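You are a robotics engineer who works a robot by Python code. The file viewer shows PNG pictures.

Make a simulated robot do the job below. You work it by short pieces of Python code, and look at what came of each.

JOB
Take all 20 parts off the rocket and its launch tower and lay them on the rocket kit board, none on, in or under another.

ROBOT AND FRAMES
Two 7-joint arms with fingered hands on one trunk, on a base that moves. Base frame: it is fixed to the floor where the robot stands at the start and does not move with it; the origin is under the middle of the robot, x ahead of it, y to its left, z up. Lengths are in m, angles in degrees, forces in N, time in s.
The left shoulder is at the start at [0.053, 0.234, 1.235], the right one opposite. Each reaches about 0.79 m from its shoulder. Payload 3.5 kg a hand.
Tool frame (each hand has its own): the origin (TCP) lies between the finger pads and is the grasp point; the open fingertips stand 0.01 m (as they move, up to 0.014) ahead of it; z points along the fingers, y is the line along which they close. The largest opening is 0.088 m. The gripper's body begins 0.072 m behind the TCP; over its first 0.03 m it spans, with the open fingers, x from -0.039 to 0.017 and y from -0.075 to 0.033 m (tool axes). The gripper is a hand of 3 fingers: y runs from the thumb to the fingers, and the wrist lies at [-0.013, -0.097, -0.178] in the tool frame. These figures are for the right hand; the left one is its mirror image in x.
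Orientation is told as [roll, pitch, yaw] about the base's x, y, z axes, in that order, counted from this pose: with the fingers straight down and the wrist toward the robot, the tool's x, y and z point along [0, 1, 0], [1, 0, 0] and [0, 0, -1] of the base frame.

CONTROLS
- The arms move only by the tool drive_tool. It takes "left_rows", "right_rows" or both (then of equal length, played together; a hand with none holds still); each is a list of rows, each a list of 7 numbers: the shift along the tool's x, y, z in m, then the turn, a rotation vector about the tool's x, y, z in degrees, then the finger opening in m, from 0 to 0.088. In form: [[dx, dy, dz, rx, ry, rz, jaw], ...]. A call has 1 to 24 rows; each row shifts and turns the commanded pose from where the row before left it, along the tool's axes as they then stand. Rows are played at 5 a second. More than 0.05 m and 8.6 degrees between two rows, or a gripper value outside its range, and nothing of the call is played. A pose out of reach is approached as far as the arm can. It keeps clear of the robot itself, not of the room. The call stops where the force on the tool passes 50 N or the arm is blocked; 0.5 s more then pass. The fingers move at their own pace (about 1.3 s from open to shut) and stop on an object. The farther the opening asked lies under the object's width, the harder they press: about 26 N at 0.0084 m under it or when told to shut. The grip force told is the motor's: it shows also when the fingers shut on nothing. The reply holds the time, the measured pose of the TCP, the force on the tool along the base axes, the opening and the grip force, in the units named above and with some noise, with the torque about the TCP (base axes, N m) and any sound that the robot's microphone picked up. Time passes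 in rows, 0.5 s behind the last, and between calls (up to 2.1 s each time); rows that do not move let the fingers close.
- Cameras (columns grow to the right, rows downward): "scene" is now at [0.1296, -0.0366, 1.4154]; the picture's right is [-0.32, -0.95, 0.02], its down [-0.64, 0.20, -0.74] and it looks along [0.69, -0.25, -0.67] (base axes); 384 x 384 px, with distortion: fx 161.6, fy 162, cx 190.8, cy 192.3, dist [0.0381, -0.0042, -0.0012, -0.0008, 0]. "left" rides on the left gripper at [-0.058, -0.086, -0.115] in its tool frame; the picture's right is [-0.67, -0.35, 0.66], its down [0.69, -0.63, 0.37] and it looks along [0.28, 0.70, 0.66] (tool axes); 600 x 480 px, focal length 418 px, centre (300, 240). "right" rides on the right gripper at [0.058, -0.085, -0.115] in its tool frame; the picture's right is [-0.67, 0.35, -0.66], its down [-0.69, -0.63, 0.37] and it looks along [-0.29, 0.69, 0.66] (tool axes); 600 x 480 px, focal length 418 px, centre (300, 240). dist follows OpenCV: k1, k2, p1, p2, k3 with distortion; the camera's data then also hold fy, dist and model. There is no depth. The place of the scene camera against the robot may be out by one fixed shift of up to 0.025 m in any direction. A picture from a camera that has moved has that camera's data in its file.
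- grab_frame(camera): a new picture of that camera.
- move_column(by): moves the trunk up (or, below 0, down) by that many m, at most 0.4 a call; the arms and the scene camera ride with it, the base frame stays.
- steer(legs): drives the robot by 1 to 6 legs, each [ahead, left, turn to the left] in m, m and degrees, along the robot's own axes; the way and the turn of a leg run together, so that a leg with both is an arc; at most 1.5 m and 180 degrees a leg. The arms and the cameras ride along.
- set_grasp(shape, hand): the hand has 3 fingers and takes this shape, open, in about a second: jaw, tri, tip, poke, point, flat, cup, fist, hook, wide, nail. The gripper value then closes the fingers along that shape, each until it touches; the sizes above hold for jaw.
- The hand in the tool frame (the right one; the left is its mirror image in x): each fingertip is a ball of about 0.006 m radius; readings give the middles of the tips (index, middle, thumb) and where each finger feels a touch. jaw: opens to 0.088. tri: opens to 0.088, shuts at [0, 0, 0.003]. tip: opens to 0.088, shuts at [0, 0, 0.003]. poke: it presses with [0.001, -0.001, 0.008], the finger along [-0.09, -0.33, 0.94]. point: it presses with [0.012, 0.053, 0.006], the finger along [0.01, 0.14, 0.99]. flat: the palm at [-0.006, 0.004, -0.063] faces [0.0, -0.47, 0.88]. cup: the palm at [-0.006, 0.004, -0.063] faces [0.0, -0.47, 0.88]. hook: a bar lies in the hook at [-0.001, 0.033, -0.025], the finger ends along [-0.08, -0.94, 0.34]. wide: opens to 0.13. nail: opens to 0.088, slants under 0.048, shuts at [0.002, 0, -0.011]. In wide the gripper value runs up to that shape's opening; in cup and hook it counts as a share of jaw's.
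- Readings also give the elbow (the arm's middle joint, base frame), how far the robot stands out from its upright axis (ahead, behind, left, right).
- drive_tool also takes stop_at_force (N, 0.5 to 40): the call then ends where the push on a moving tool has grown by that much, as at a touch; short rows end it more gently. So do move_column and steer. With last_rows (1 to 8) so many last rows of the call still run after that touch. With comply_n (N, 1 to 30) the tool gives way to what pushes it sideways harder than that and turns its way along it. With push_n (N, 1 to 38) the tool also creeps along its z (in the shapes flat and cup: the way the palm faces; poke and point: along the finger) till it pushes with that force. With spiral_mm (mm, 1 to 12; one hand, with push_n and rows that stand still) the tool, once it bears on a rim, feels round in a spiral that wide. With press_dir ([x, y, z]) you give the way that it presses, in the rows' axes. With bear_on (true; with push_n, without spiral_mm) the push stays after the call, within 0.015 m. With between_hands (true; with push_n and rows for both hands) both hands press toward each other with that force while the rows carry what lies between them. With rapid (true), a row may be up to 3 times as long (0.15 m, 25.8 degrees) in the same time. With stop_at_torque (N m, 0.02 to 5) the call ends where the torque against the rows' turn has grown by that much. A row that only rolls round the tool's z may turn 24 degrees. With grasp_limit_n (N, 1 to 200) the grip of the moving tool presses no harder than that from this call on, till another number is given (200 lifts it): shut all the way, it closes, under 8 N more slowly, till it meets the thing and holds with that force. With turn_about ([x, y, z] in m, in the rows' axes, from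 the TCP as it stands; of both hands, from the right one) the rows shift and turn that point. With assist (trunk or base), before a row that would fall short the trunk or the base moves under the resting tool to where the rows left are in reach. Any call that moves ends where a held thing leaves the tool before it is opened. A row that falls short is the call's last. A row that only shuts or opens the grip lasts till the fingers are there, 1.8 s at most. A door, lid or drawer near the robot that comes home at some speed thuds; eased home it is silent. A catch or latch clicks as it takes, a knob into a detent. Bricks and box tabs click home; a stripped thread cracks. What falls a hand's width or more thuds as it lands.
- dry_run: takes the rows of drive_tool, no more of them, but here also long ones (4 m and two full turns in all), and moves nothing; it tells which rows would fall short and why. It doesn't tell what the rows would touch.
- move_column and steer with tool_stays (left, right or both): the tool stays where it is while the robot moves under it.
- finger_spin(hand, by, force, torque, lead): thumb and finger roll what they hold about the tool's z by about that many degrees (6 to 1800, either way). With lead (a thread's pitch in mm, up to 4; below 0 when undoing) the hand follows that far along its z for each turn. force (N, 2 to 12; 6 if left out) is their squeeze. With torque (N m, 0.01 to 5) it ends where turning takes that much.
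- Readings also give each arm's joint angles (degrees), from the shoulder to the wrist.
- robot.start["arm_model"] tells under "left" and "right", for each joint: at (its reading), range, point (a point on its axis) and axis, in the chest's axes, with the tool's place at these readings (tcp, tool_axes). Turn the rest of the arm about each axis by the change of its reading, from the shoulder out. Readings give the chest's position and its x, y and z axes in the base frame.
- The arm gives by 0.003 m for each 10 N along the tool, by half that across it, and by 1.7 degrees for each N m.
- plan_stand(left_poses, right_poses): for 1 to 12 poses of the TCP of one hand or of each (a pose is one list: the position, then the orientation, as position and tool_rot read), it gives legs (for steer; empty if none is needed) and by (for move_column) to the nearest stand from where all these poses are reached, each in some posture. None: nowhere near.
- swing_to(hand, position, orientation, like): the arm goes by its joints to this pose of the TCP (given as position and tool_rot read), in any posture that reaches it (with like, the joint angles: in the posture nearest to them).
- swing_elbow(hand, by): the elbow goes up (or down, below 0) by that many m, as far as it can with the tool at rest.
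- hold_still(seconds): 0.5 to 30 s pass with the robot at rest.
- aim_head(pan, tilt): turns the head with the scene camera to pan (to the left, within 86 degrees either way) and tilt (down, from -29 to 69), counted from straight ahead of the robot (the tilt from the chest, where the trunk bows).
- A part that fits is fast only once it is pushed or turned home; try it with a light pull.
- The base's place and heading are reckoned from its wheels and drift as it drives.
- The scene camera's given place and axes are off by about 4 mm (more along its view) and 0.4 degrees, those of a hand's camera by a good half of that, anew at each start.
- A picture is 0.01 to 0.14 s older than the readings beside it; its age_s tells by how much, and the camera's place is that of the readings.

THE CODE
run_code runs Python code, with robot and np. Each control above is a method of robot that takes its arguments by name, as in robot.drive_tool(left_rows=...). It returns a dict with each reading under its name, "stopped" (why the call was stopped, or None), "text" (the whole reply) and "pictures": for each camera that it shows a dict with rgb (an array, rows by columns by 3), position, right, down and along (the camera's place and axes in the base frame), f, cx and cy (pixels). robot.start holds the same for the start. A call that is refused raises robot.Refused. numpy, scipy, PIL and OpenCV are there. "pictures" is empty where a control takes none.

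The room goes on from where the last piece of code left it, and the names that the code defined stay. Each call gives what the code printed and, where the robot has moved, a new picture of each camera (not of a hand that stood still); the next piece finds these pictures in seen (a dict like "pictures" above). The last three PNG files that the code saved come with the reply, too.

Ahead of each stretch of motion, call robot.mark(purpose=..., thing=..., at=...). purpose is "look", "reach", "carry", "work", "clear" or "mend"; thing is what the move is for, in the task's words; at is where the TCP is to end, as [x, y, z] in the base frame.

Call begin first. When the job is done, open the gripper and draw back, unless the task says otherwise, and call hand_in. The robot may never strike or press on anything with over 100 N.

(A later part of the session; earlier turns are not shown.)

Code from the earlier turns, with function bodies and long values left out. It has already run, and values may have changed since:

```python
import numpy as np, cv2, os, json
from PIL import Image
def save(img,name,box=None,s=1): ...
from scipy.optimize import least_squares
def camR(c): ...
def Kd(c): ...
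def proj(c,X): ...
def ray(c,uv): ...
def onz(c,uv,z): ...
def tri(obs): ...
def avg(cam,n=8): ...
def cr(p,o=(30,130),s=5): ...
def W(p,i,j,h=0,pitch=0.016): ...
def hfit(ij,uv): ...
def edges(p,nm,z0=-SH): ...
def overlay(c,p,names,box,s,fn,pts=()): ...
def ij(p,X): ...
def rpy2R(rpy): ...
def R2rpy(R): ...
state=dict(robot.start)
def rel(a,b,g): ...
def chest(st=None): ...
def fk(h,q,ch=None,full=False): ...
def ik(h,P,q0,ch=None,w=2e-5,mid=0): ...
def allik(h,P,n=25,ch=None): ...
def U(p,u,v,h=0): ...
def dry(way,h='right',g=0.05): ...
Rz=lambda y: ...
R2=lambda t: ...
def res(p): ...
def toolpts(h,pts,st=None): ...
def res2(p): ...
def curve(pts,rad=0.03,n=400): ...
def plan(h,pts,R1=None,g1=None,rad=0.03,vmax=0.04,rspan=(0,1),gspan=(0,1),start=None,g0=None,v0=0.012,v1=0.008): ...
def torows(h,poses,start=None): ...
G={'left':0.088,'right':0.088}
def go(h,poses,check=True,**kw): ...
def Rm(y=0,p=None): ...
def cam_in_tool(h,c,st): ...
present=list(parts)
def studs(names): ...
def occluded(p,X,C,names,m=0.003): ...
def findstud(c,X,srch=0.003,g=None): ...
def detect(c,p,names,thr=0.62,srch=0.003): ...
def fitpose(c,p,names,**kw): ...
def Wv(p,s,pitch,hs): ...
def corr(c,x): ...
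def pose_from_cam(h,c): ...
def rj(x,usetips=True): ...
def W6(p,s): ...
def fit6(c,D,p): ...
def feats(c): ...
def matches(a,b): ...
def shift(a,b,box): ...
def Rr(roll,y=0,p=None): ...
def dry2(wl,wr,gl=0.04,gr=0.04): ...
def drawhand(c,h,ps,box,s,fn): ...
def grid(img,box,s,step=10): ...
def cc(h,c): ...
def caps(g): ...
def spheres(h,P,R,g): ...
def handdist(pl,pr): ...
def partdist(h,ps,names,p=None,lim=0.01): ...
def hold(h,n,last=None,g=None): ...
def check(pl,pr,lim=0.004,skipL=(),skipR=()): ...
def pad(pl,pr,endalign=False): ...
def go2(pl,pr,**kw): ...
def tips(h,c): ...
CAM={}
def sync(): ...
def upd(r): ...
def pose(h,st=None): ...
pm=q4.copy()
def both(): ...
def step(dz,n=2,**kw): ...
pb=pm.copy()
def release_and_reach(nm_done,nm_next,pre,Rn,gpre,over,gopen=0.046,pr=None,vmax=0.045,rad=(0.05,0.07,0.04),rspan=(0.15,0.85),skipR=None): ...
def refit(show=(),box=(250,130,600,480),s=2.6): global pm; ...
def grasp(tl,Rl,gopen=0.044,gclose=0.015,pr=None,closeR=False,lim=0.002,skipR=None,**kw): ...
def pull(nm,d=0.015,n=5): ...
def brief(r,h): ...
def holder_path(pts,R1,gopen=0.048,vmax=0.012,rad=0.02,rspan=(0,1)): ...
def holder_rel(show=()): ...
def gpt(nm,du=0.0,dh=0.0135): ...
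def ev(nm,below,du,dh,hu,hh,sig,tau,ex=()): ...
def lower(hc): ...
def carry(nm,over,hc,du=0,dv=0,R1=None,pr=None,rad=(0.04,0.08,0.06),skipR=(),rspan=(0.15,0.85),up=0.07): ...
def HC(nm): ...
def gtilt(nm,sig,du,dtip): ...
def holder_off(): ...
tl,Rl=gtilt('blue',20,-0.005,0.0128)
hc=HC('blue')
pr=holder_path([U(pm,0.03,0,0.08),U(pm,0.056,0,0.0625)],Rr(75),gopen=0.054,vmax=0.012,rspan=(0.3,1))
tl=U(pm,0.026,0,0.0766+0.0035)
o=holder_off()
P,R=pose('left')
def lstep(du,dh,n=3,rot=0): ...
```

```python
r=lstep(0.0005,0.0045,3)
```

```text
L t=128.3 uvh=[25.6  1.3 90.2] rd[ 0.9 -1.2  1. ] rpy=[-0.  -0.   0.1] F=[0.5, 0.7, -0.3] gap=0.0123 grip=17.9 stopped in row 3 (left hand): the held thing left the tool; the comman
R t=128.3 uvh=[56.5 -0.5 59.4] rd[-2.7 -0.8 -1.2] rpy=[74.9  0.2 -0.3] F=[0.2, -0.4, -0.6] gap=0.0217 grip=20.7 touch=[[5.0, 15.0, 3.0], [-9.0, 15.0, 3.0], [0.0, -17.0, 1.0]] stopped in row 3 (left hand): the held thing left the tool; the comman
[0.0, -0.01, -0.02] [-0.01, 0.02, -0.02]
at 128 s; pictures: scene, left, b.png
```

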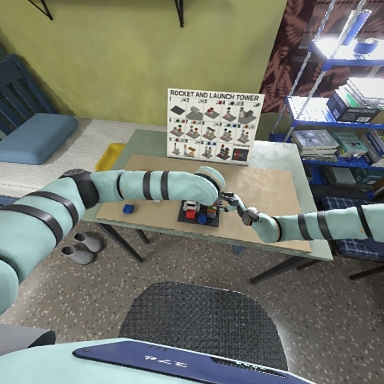

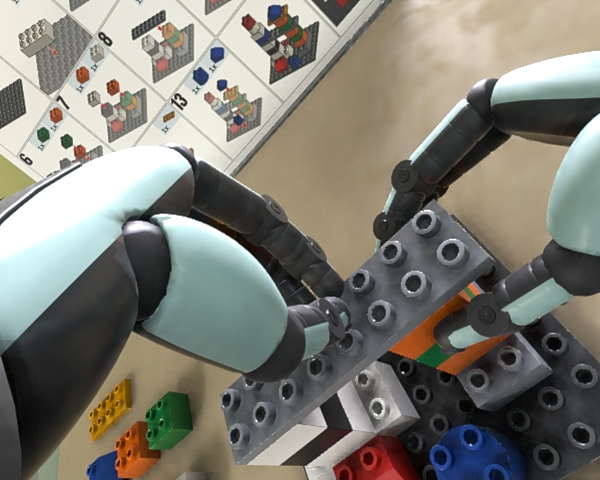

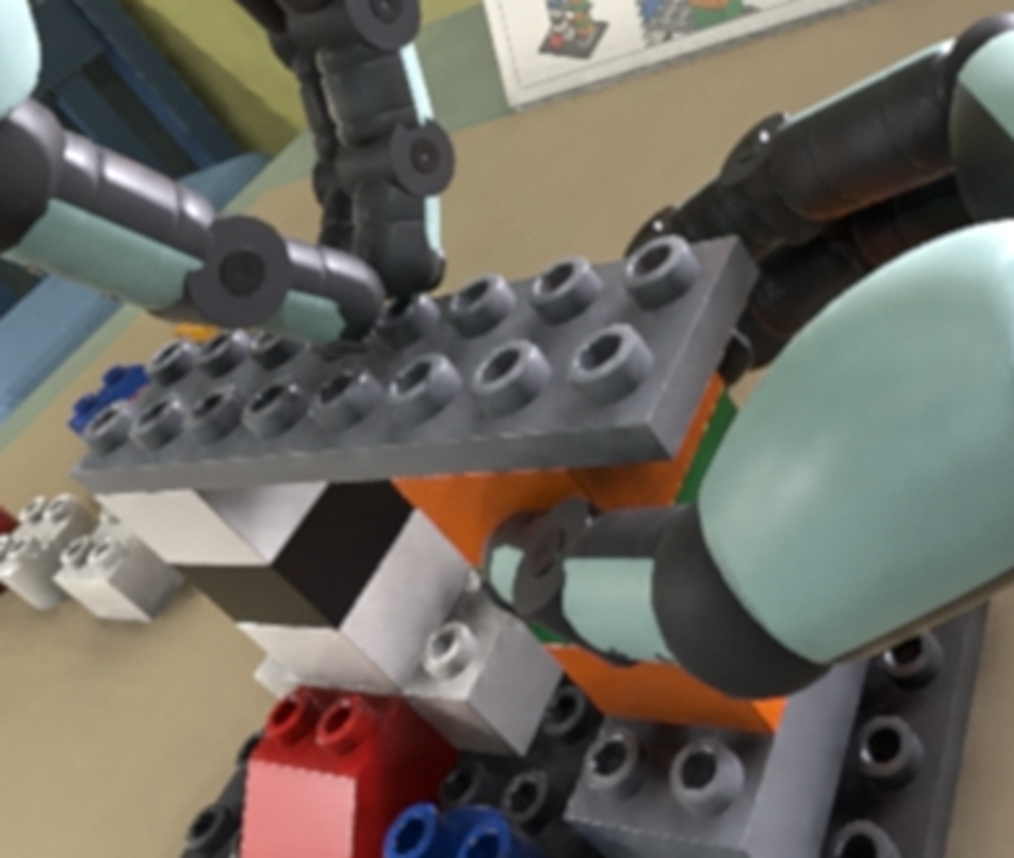

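```python
c=refit(['orange3','grey plate','white3','black']); o=holder_off(); both()
D=detect(c,pm,present); x,e=fit6(c,D,pm); print(np.degrees(x[3:]),e)
print(state['left_fingertips'],state['left_finger_gap'])
for hu in (0.044,0.047):
  for lu in (0.016,0.018):
    print(hu,lu,handdist((U(pm,lu,0,0.0705),Rr(0),0.03),(U(pm,hu,0,0.0615),Rr(75),0.03)),partdist('left',(U(pm,lu,0,0.0705),Rr(0),0.022),[x for x in present if x!='grey plate']),partdist('right',(U(pm,hu,0,0.0615),Rr(75),0.032),['grey plate']))
```

```text
fit 20 0.32 [-0.81 -0.26 -2.83] -15.84 drift [-0.1 -9.4  0. ]
R studs 21 off [ 2.5 -0.5  1.7] hand [54.8  1.3 60.5]
left cam [26.4  2.  93. ] read [27.3  0.8 94. ]
right cam [57.3  0.7 62.2] read [54.6 -0.1 61. ]
[-15.9012  -0.1904  -0.2368] 0.14994291624363143
[[-0.0053, 0.0057, 0.001], [0.008, 0.0091, 0.0021], [-0.0008, -0.0026, -0.001]] 0.0123
0.044 0.016 {'Lfing-Rfing': 5.3, 'Lthumb-Rthumb': 12.1} {'orange3': ('fing', 4.2)} {'grey plate': ('fing', 3.0)}
0.044 0.018 {'Lfing-Rfing': 3.3, 'Lthumb-Rthumb': 10.2} {'green2': ('fing', 9.3), 'orange3': ('fing', 2.3)} {'grey plate': ('fing', 3.0)}
0.047 0.016 {'Lfing-Rfing': 8.3, 'Lthumb-Rthumb': 15.0} {'orange3': ('fing', 4.2)} {'grey plate': ('fing', 3.0)}
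0.047 0.018 {'Lfing-Rfing': 6.3, 'Lthumb-Rthumb': 13.1} {'green2': ('fing', 9.3), 'orange3': ('fing', 2.3)} {'grey plate': ('fing', 3.0)}
at 128 s; pictures: a.png
```

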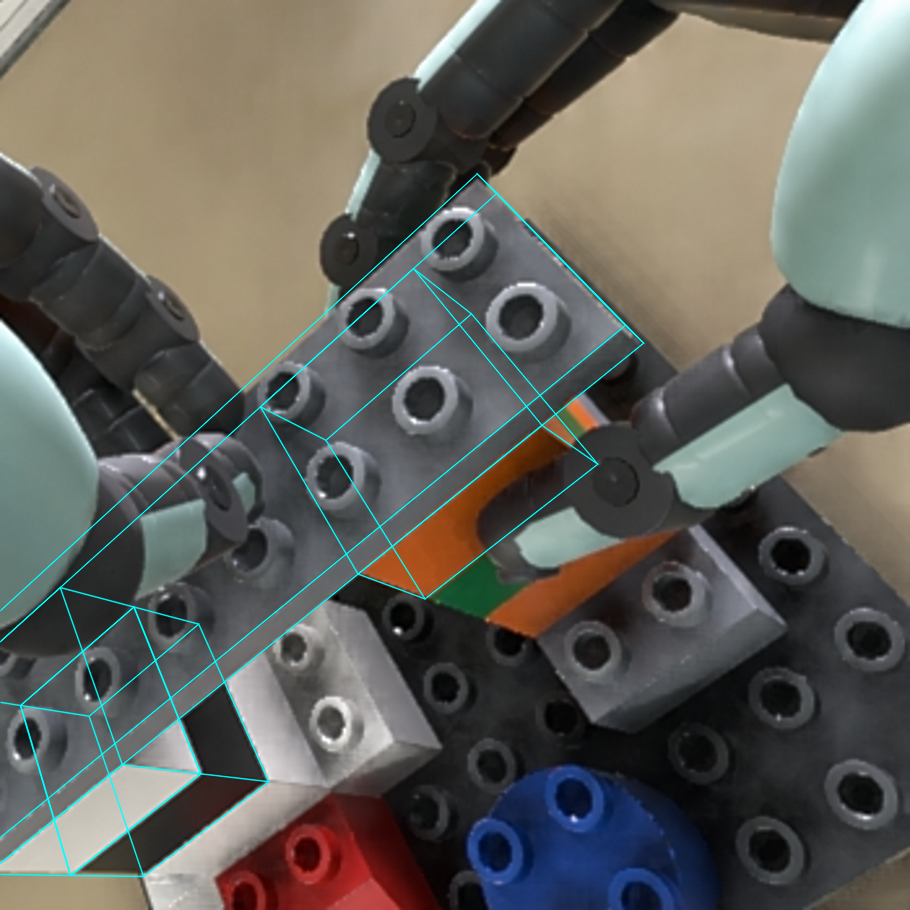

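```python
P,R=pose('left'); tl=U(pm,0.017,0,0.0705)
robot.mark(purpose='mend',thing='grey plate: grip it again after the slip',at=list(tl))
pl=[(P+[0,0,0.002],R,0.046)]*4; pl+=plan('left',[tl+[0,0,0.016],tl],Rr(0),0.046,g0=0.046,start=(P+[0,0,0.002],R),vmax=0.01,rad=0.012)
pr=holder_path([U(pm,0.046,0.001,0.0625)+o],Rr(75),gopen=0.044,vmax=0.004)
r=go2(pl,pr)
r=upd(robot.drive_tool(left_rows=[[0]*6+[0.008]],right_rows=[[0]*6+[0.012]])); G['left']=0.008; G['right']=0.012; brief(r,'left'); brief(r,'right'); print(r['left_fingertips'])
save(CAM['right']['rgb'],'a.png',(40,150,430,480),2.6)
```

```text
L t=130.7 uvh=[18.4 -0.4 71. ] rd[ 0.1  0.5 -0.5] rpy=[-0.1  0.1  0.2] F=[-0.1, 0.3, -0.3] gap=0.0443 grip=0.0
R t=130.7 uvh=[48.2 -0.2 65.1] rd[-3.2 -1.  -2.3] rpy=[74.9  0.3  0.1] F=[-0.4, 1.0, 0.2] gap=0.044 grip=0.1
L t=132.3 uvh=[18.8  0.5 69.2] rd[-0.3 -0.3  0.1] rpy=[-0.  -0.2  0.2] F=[-0.1, -0.28, -0.15] gap=0.0149 grip=24.4 touch=[[-6.0, 18.0, -10.0], [8.0, 16.0, -10.0], [-1.0, -14.0, -14.0]] heard: pop
R t=132.3 uvh=[47.6  0.4 66.6] rd[-2.9 -0.7 -0.9] rpy=[75.1 -0.1 -0. ] F=[0.38, 0.3, 3.1] gap=0.0213 grip=25.9 touch=[[7.0, 15.0, 3.0], [-8.0, 15.0, 2.0], [3.0, -17.0, 2.0]] heard: pop
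[[-0.0046, 0.0106, 0.0019], [0.009, 0.007, 0.0009], [-0.0009, -0.0102, -0.0005]]
at 132 s; pictures: scene, right, left, a.png
```

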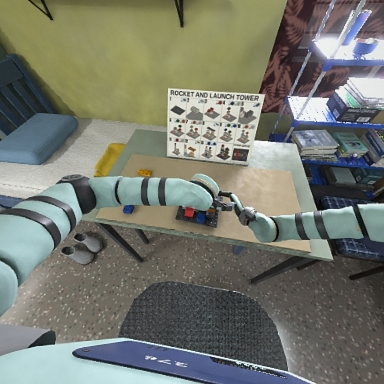

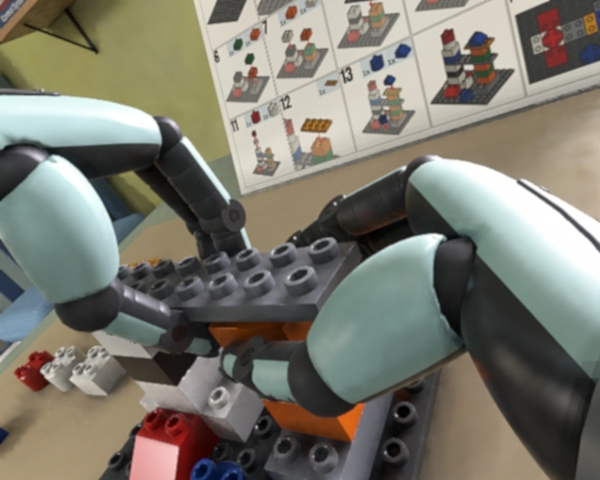

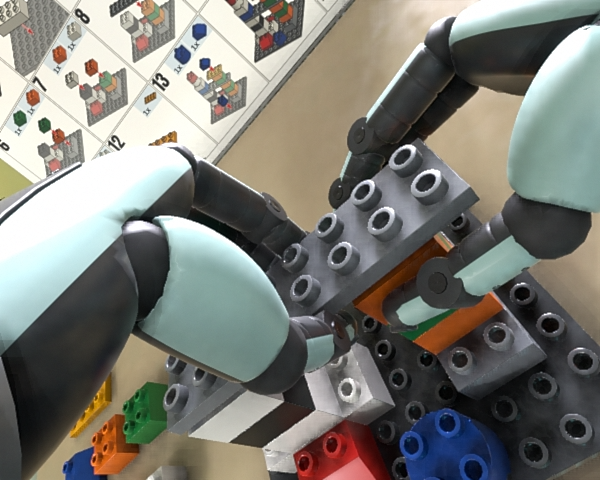

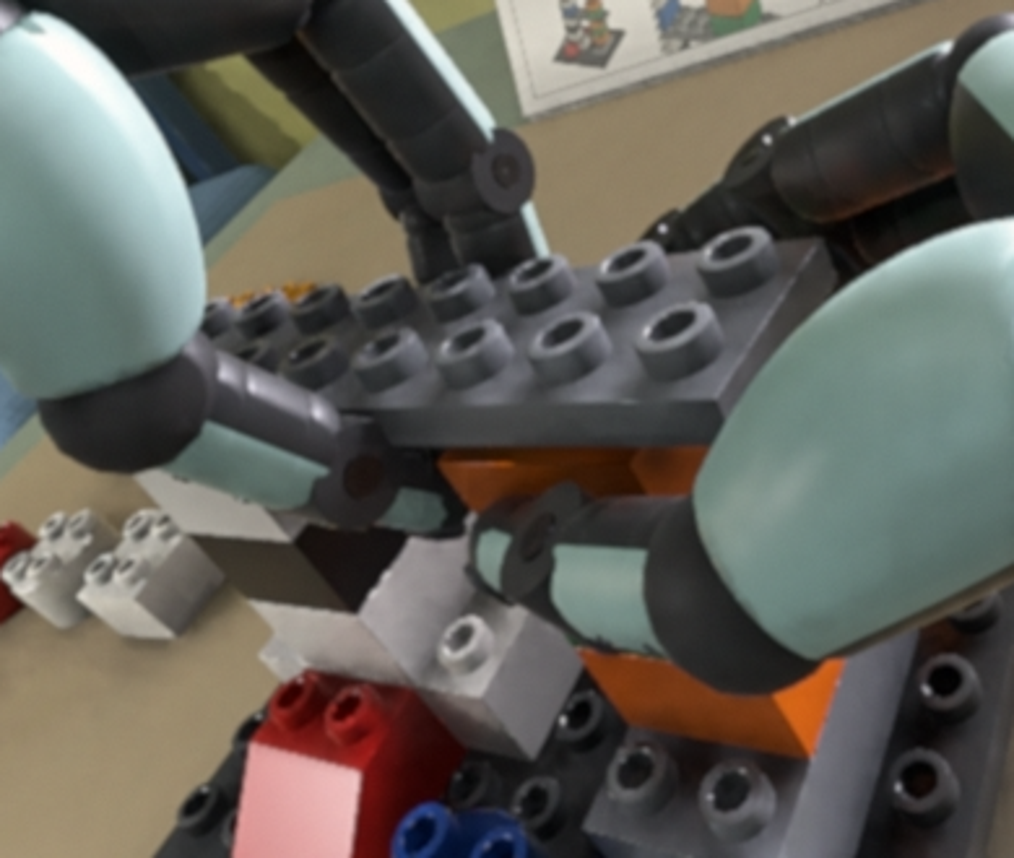

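```python
cl,_=avg('left',4); cr_,_=avg('right',4)
save(cl['rgb'],'a.png',(140,230,560,480),2.8)
save(cr_['rgb'],'b.png',(60,230,330,480),4)
cl=cc('left',cl)
low=[x for x in present if x!='grey plate']
D=[(s,uv) for s,uv in detect(cl,pm,present,srch=0.0055) if s[2]<0.03]; x,e=fit6(cl,D,pm); print(len(D),(ij(pm,x[:3])*1000).round(1),np.degrees(x[3:]),e)
overlay(cl,pm,['grey plate','white3','black','white1','orange3'],(140,130,560,480),2.8,'c.png')
```

```text
10 [-1.6 -0.8  7.6] [-18.891   -2.0022   2.3243] 0.11381741590608385
at 132 s; pictures: a.png, b.png, c.png
```

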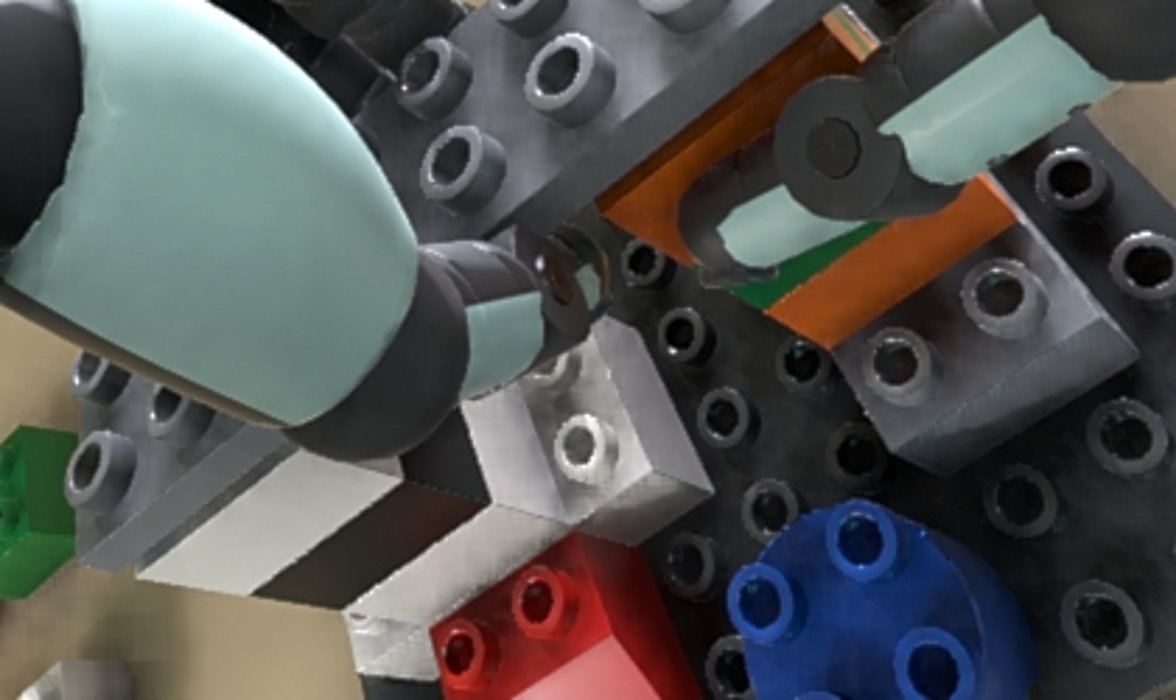

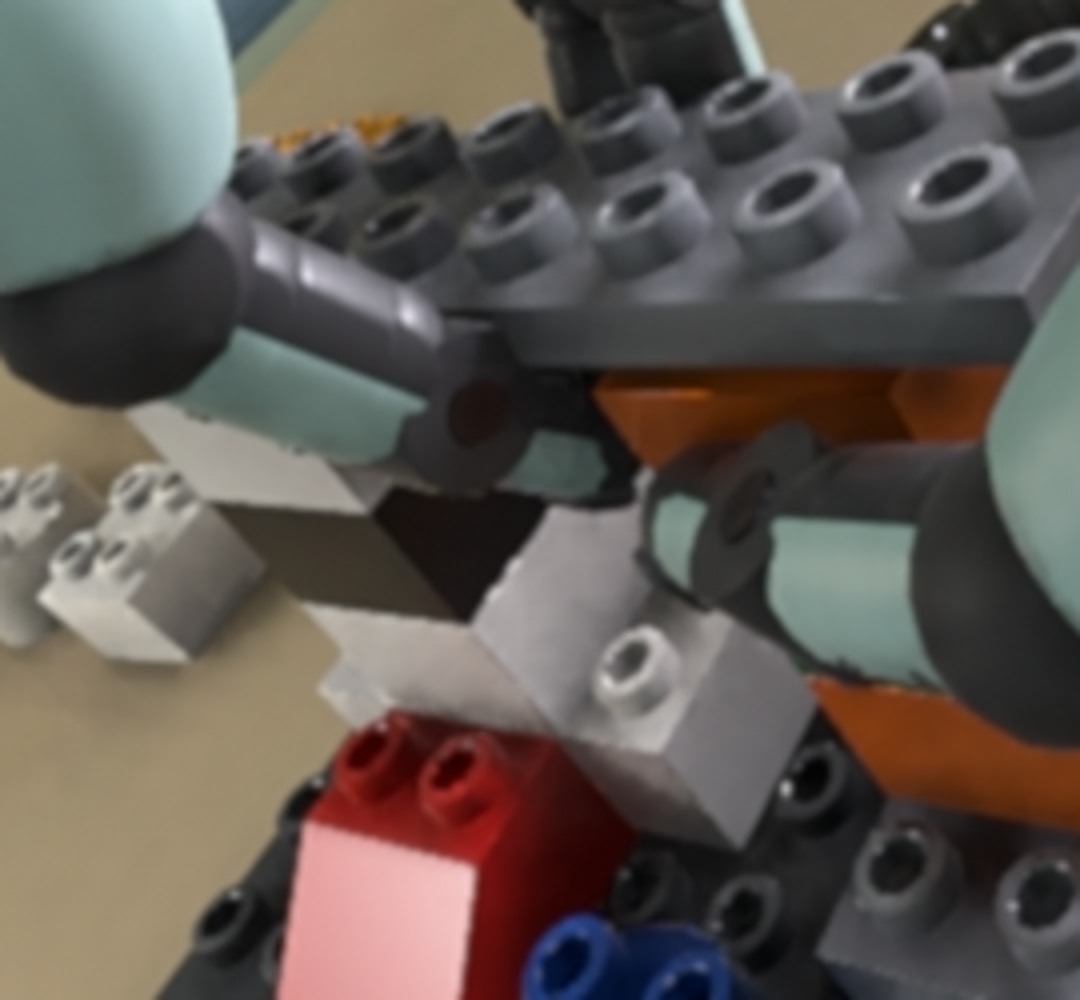

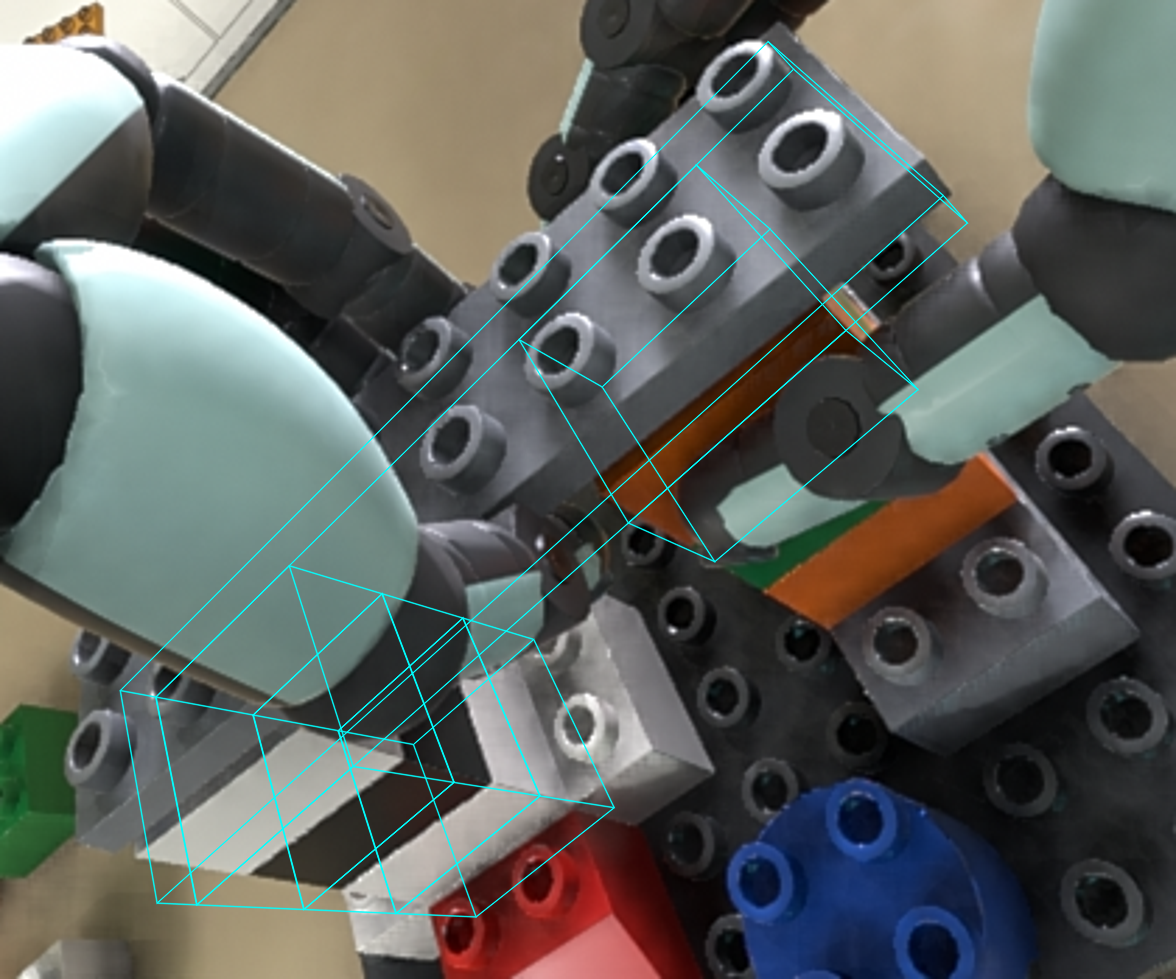

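```python
P,R=pose('left'); robot.mark(purpose='work',thing='grey plate: lift it off',at=list(P+[0,0,0.014]))
r=lstep(0,0.014,5)
present.remove('grey plate')
for h in('left','right'):
    c=cc(h,avg(h,3)[0]); D=detect(c,pm,present,srch=0.0065,thr=0.55); x,e=fit6(c,D,pm); print(h,len(D),(ij(pm,x[:3])*1000).round(1),np.degrees(x[3:]),e)
```

```text
L t=134.2 uvh=[18.2 -0.3 84.4] rd[ 0.9 -0.6  0.4] rpy=[-0.  -0.1 -0.1] F=[-0.4, 0.4, 0.5] gap=0.007 grip=0.1 heard: pop, pop stopped in row 5 (left hand): the held thing left the tool; the comman
R t=134.2 uvh=[47.1 -0.7 62.7] rd[-0.7 -1.1  0.8] rpy=[74.9  0.4  0. ] F=[0.6, 0.3, 0.6] gap=0.0215 grip=25.7 touch=[[7.0, 14.0, 3.0], [-9.0, 15.0, 2.0], [-0.0, -17.0, 2.0]] heard: pop, pop stopped in row 5 (left hand): the held thing left the tool; the comman
[0.01, 0.01, 0.01] [-0.08, 0.13, -0.06]
left 20 [0.7 0.3 0.7] [-16.4214   0.8533  -0.0367] 0.5694656711772126
right 12 [ 1.7 -0.4  1.3] [-16.1598   1.5691   0.1096] 0.3367264270137156
at 134 s; pictures: scene, left, b.png
```

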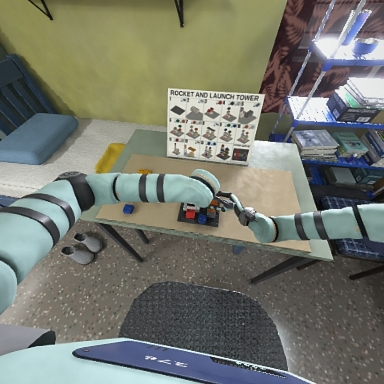

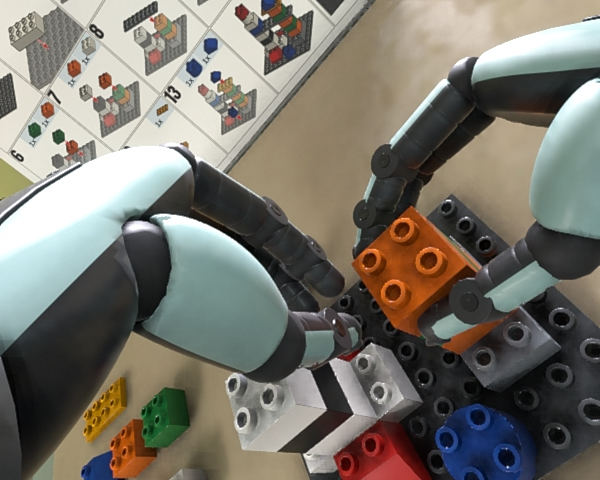

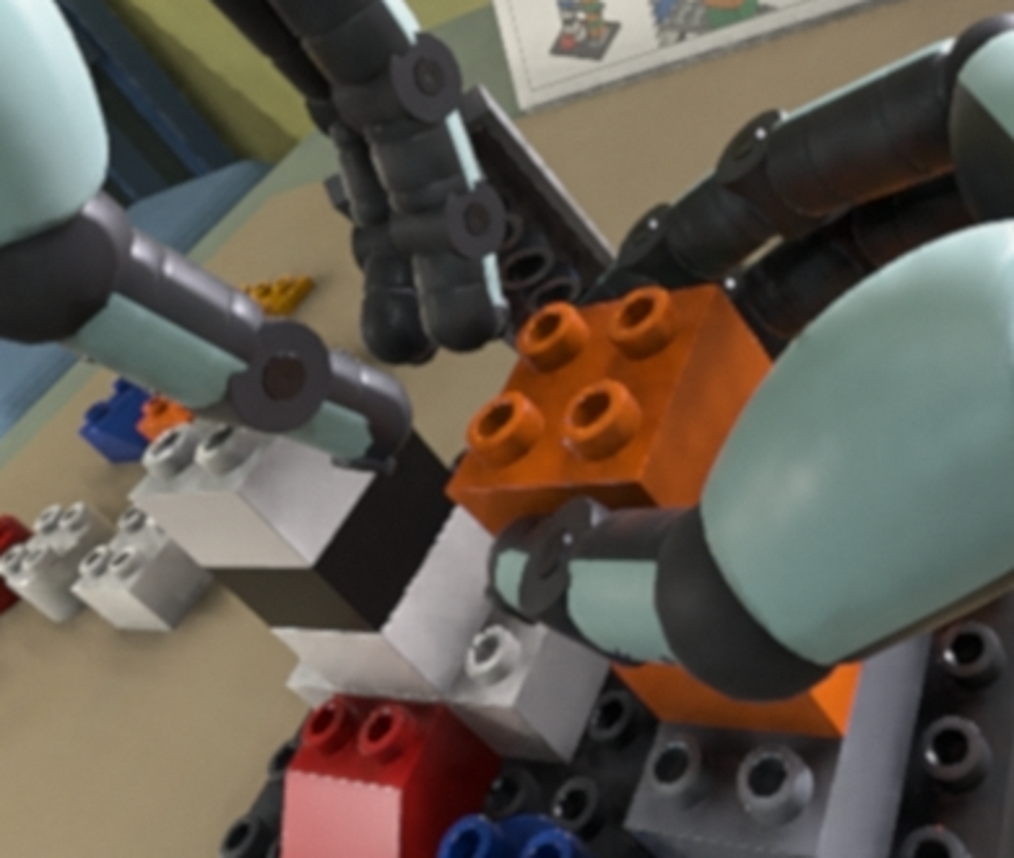

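```python
cs,_=avg('scene',10); cl,_=avg('left',4); cr_,_=avg('right',4)
save(cs['rgb'],'a.png',(90,140,290,250),6)
save(cr_['rgb'],'b.png',(0,100,420,480),2.5)
overlay(cc('left',cl),pm,['white3','black','white1','orange3','white 2x4','grey 2x4'],(200,150,600,480),2.8,'c.png')
```

```text
at 134 s; pictures: a.png, b.png, c.png
```

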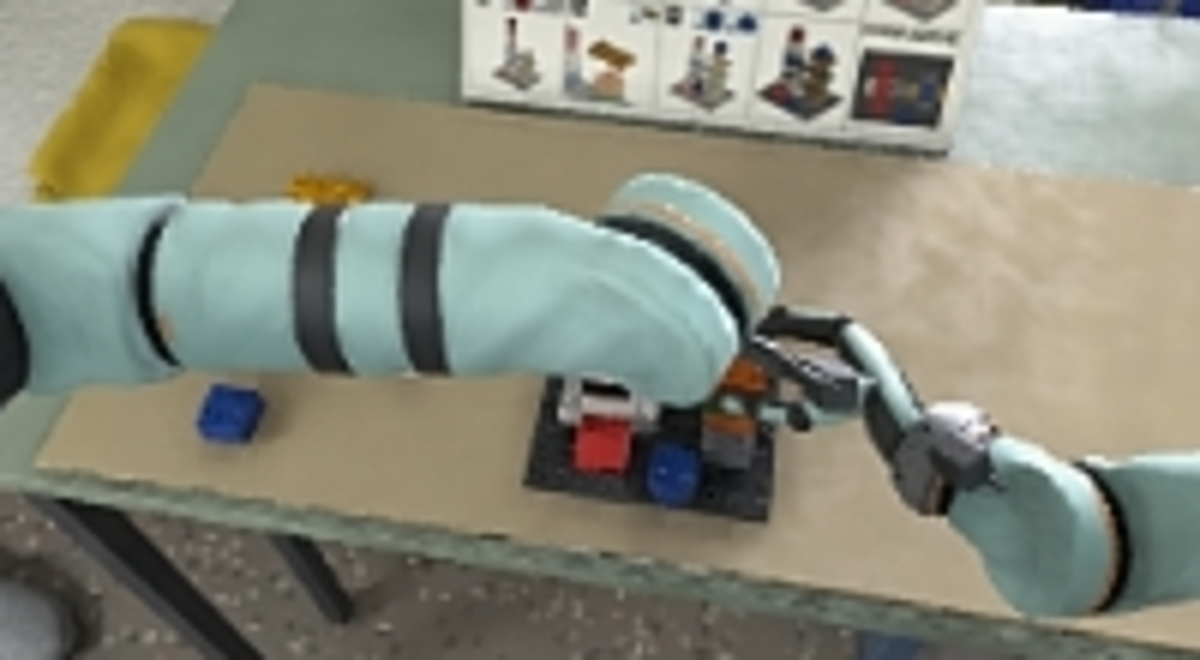

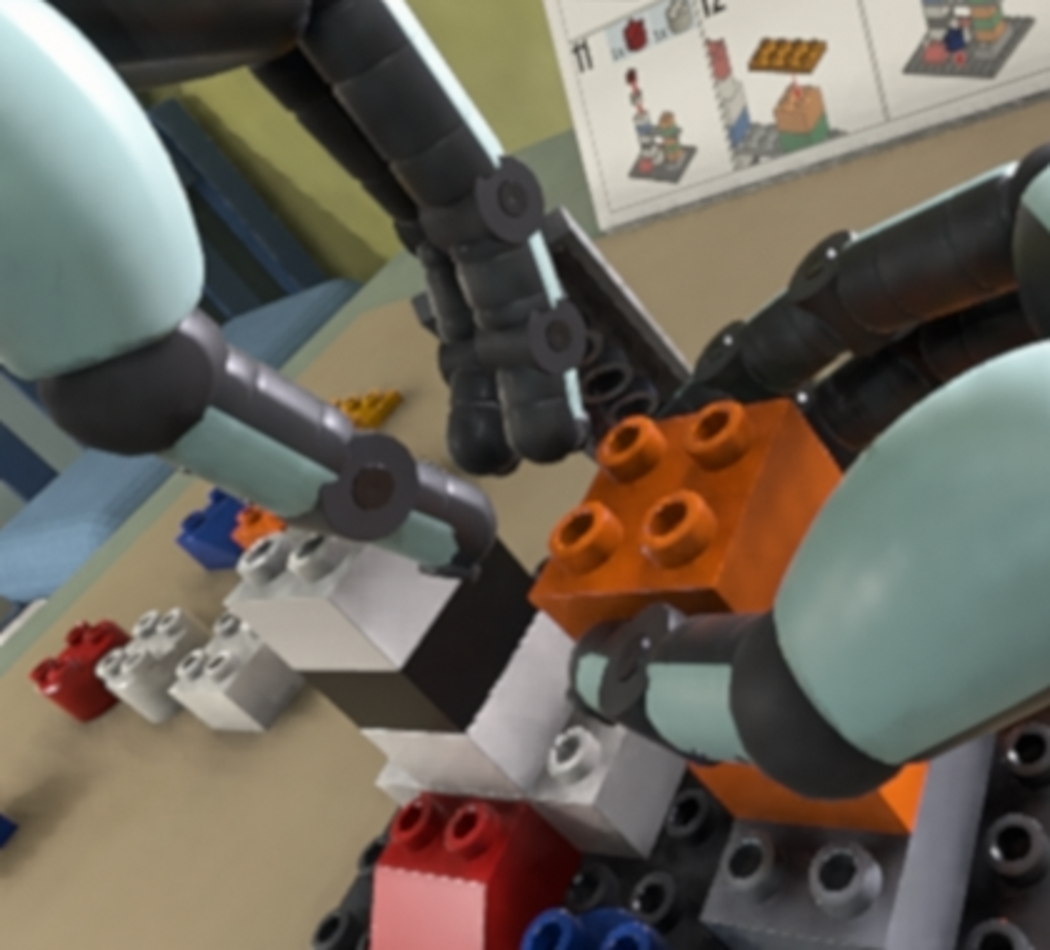

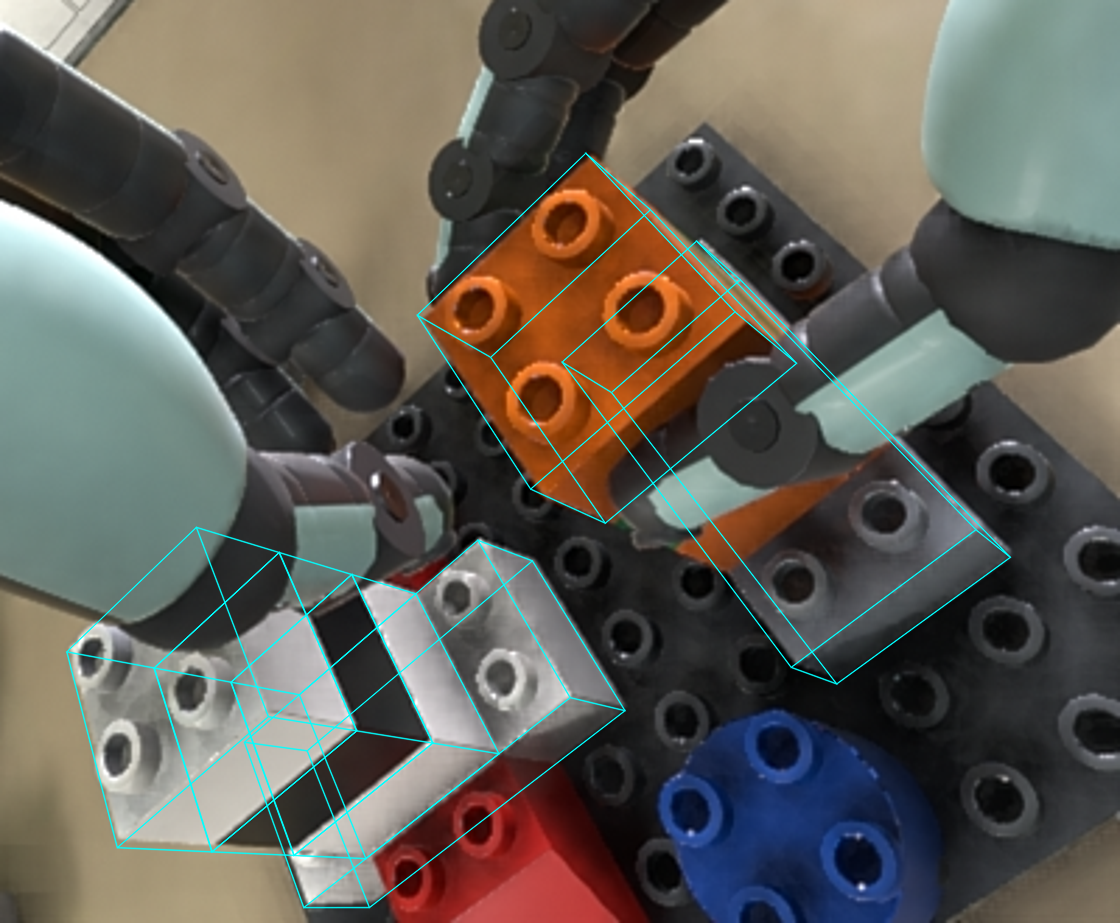

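```python
Rc=cc('right',cr_); Lc=cc('left',cl)
im=Image.fromarray(cr_['rgb']).crop((140,150,310,330)); a=np.array(im.resize((170*6,180*6),Image.BICUBIC)).astype(float); Image.fromarray((255*(a/255)**0.6).astype(np.uint8)).save('a.png')
im=Image.fromarray(cl['rgb']).crop((150,130,420,400)); a=np.array(im.resize((270*4,270*4),Image.BICUBIC)).astype(float); Image.fromarray((255*(a/255)**0.6).astype(np.uint8)).save('b.png')
print(ij(pm,Rc['position']),ij(pm,Lc['position']))
for uv in [(224,184),(165,218),(276,250)]:
    for d in (0.17,0.19,0.21,0.23,0.25,0.3):
        X=Rc['position']+ray(Rc,uv)*d; print(uv,d,(ij(pm,X)*1000).round(0),proj(Lc,X)[0].round(0),proj(cs,X)[0].round(0))
```

```text
[ 0.1432 -0.0845  0.1473] [ 0.0716 -0.0868  0.1978]
(224, 184) 0.17 [ 29.  34. 103.] [278. 209.] [208. 188.]
(224, 184) 0.19 [16. 48. 98.] [255. 218.] [204. 185.]
(224, 184) 0.21 [ 3. 62. 93.] [236. 225.] [201. 183.]
(224, 184) 0.23 [-11.  76.  88.] [220. 231.] [198. 181.]
(224, 184) 0.25 [-24.  90.  83.] [207. 236.] [195. 178.]
(224, 184) 0.3 [-58. 125.  70.] [181. 246.] [189. 173.]
(165, 218) 0.17 [ 12.  15. 105.] [258. 273.] [202. 191.]
(165, 218) 0.19 [ -4.  26. 100.] [233. 283.] [198. 189.]
(165, 218) 0.21 [-19.  38.  96.] [213. 291.] [195. 187.]
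(165, 218) 0.23 [-35.  50.  91.] [196. 298.] [191. 185.]
(165, 218) 0.25 [-50.  61.  86.] [182. 304.] [188. 183.]
(165, 218) 0.3 [-89.  91.  73.] [154. 316.] [180. 178.]
(276, 250) 0.17 [39. 27. 72.] [351. 234.] [209. 194.]
(276, 250) 0.19 [27. 40. 63.] [331. 242.] [206. 193.]
(276, 250) 0.21 [15. 53. 54.] [314. 249.] [204. 191.]
(276, 250) 0.23 [ 2. 66. 45.] [300. 254.] [201. 189.]
(276, 250) 0.25 [-10.  79.  37.] [288. 259.] [198. 188.]
(276, 250) 0.3 [-40. 112.  14.] [265. 269.] [192. 184.]
at 134 s; pictures: a.png, b.png
```

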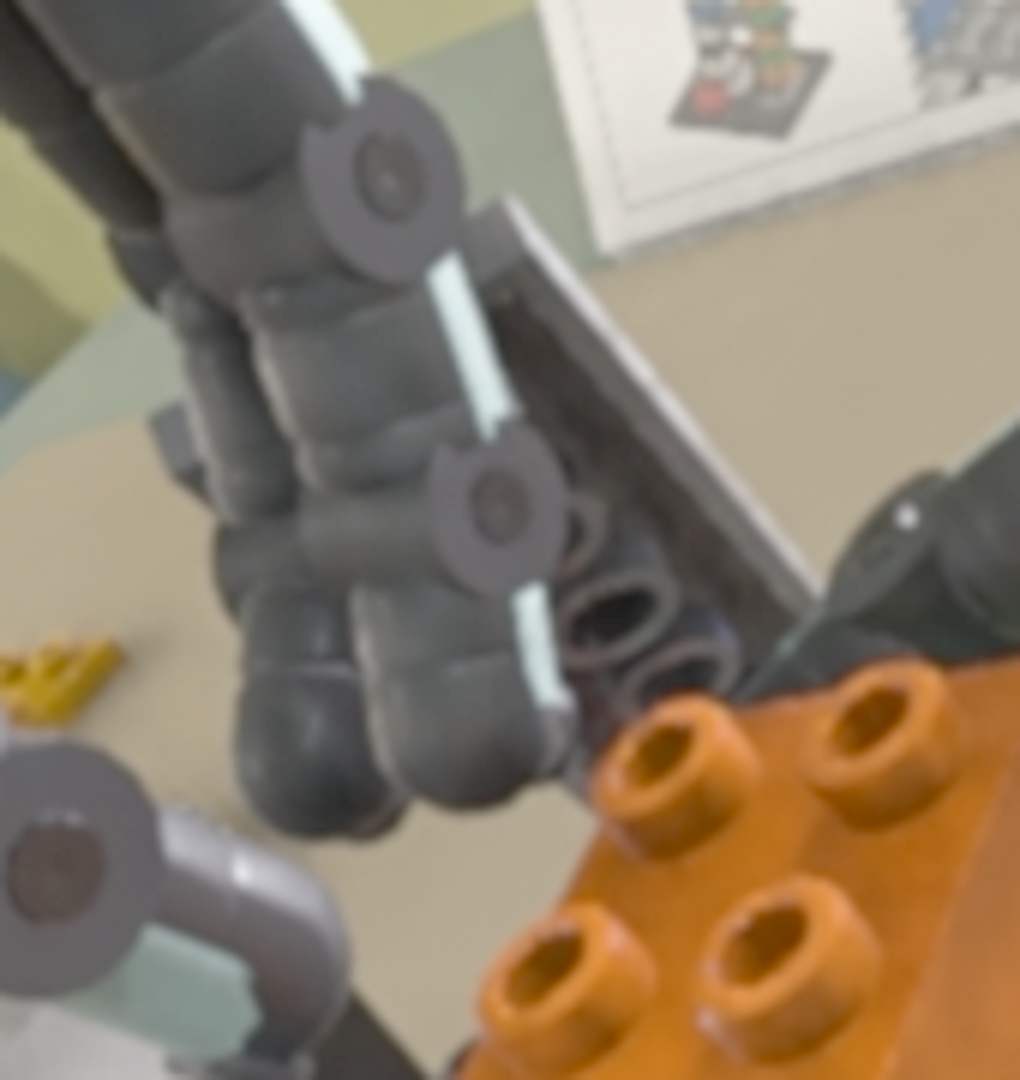

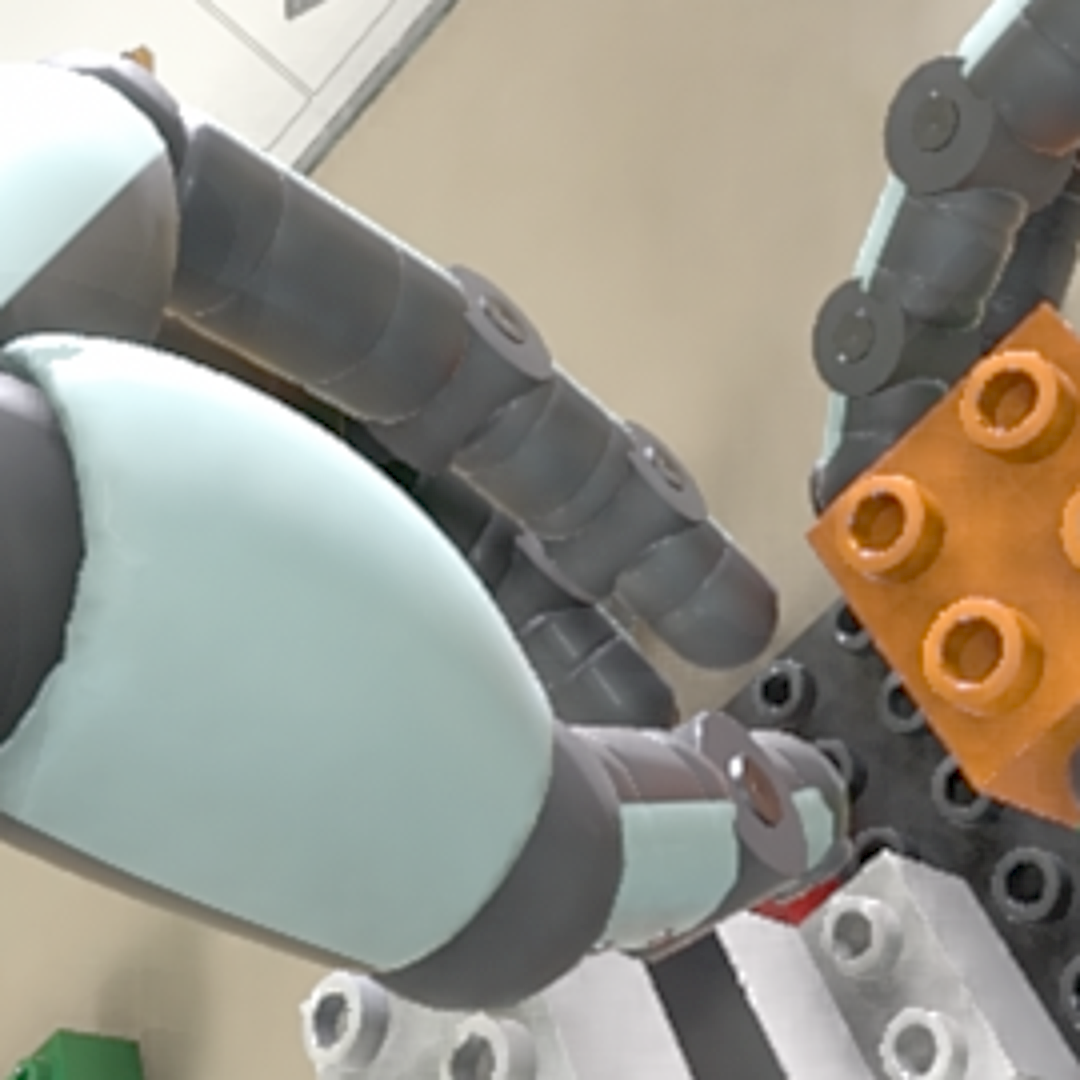

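```python
r=upd(robot.hold_still(seconds=1.0)); brief(r,'left'); brief(r,'right'); print([l for l in r['text'].split('\n') if 'heard' in l])
cs,_=avg('scene',10); cl,_=avg('left',4); cr_,_=avg('right',4)
save(cs['rgb'],'a.png',(70,110,340,270),4.4)
save(cr_['rgb'],'b.png',None,1.7)
save(cl['rgb'],'c.png',None,1.7)
```

```text
L t=135.2 uvh=[18.1 -0.2 84.2] rd[ 1.  -0.7  0.3] rpy=[-0.  -0.1 -0.1] F=[0.31, 0.18, 0.26] gap=0.0071 grip=0.2
R t=135.2 uvh=[45.8 -1.3 63.5] rd[ 0.7 -0.5 -0.1] rpy=[75.   0.1 -0. ] F=[0.09, 0.22, 0.02] gap=0.0205 grip=26.2 touch=[[6.0, 14.0, 4.0], [-10.0, 16.0, 4.0], [1.0, -17.0, 2.0]]
[]
at 135 s; pictures: scene, a.png, b.png, c.png
```

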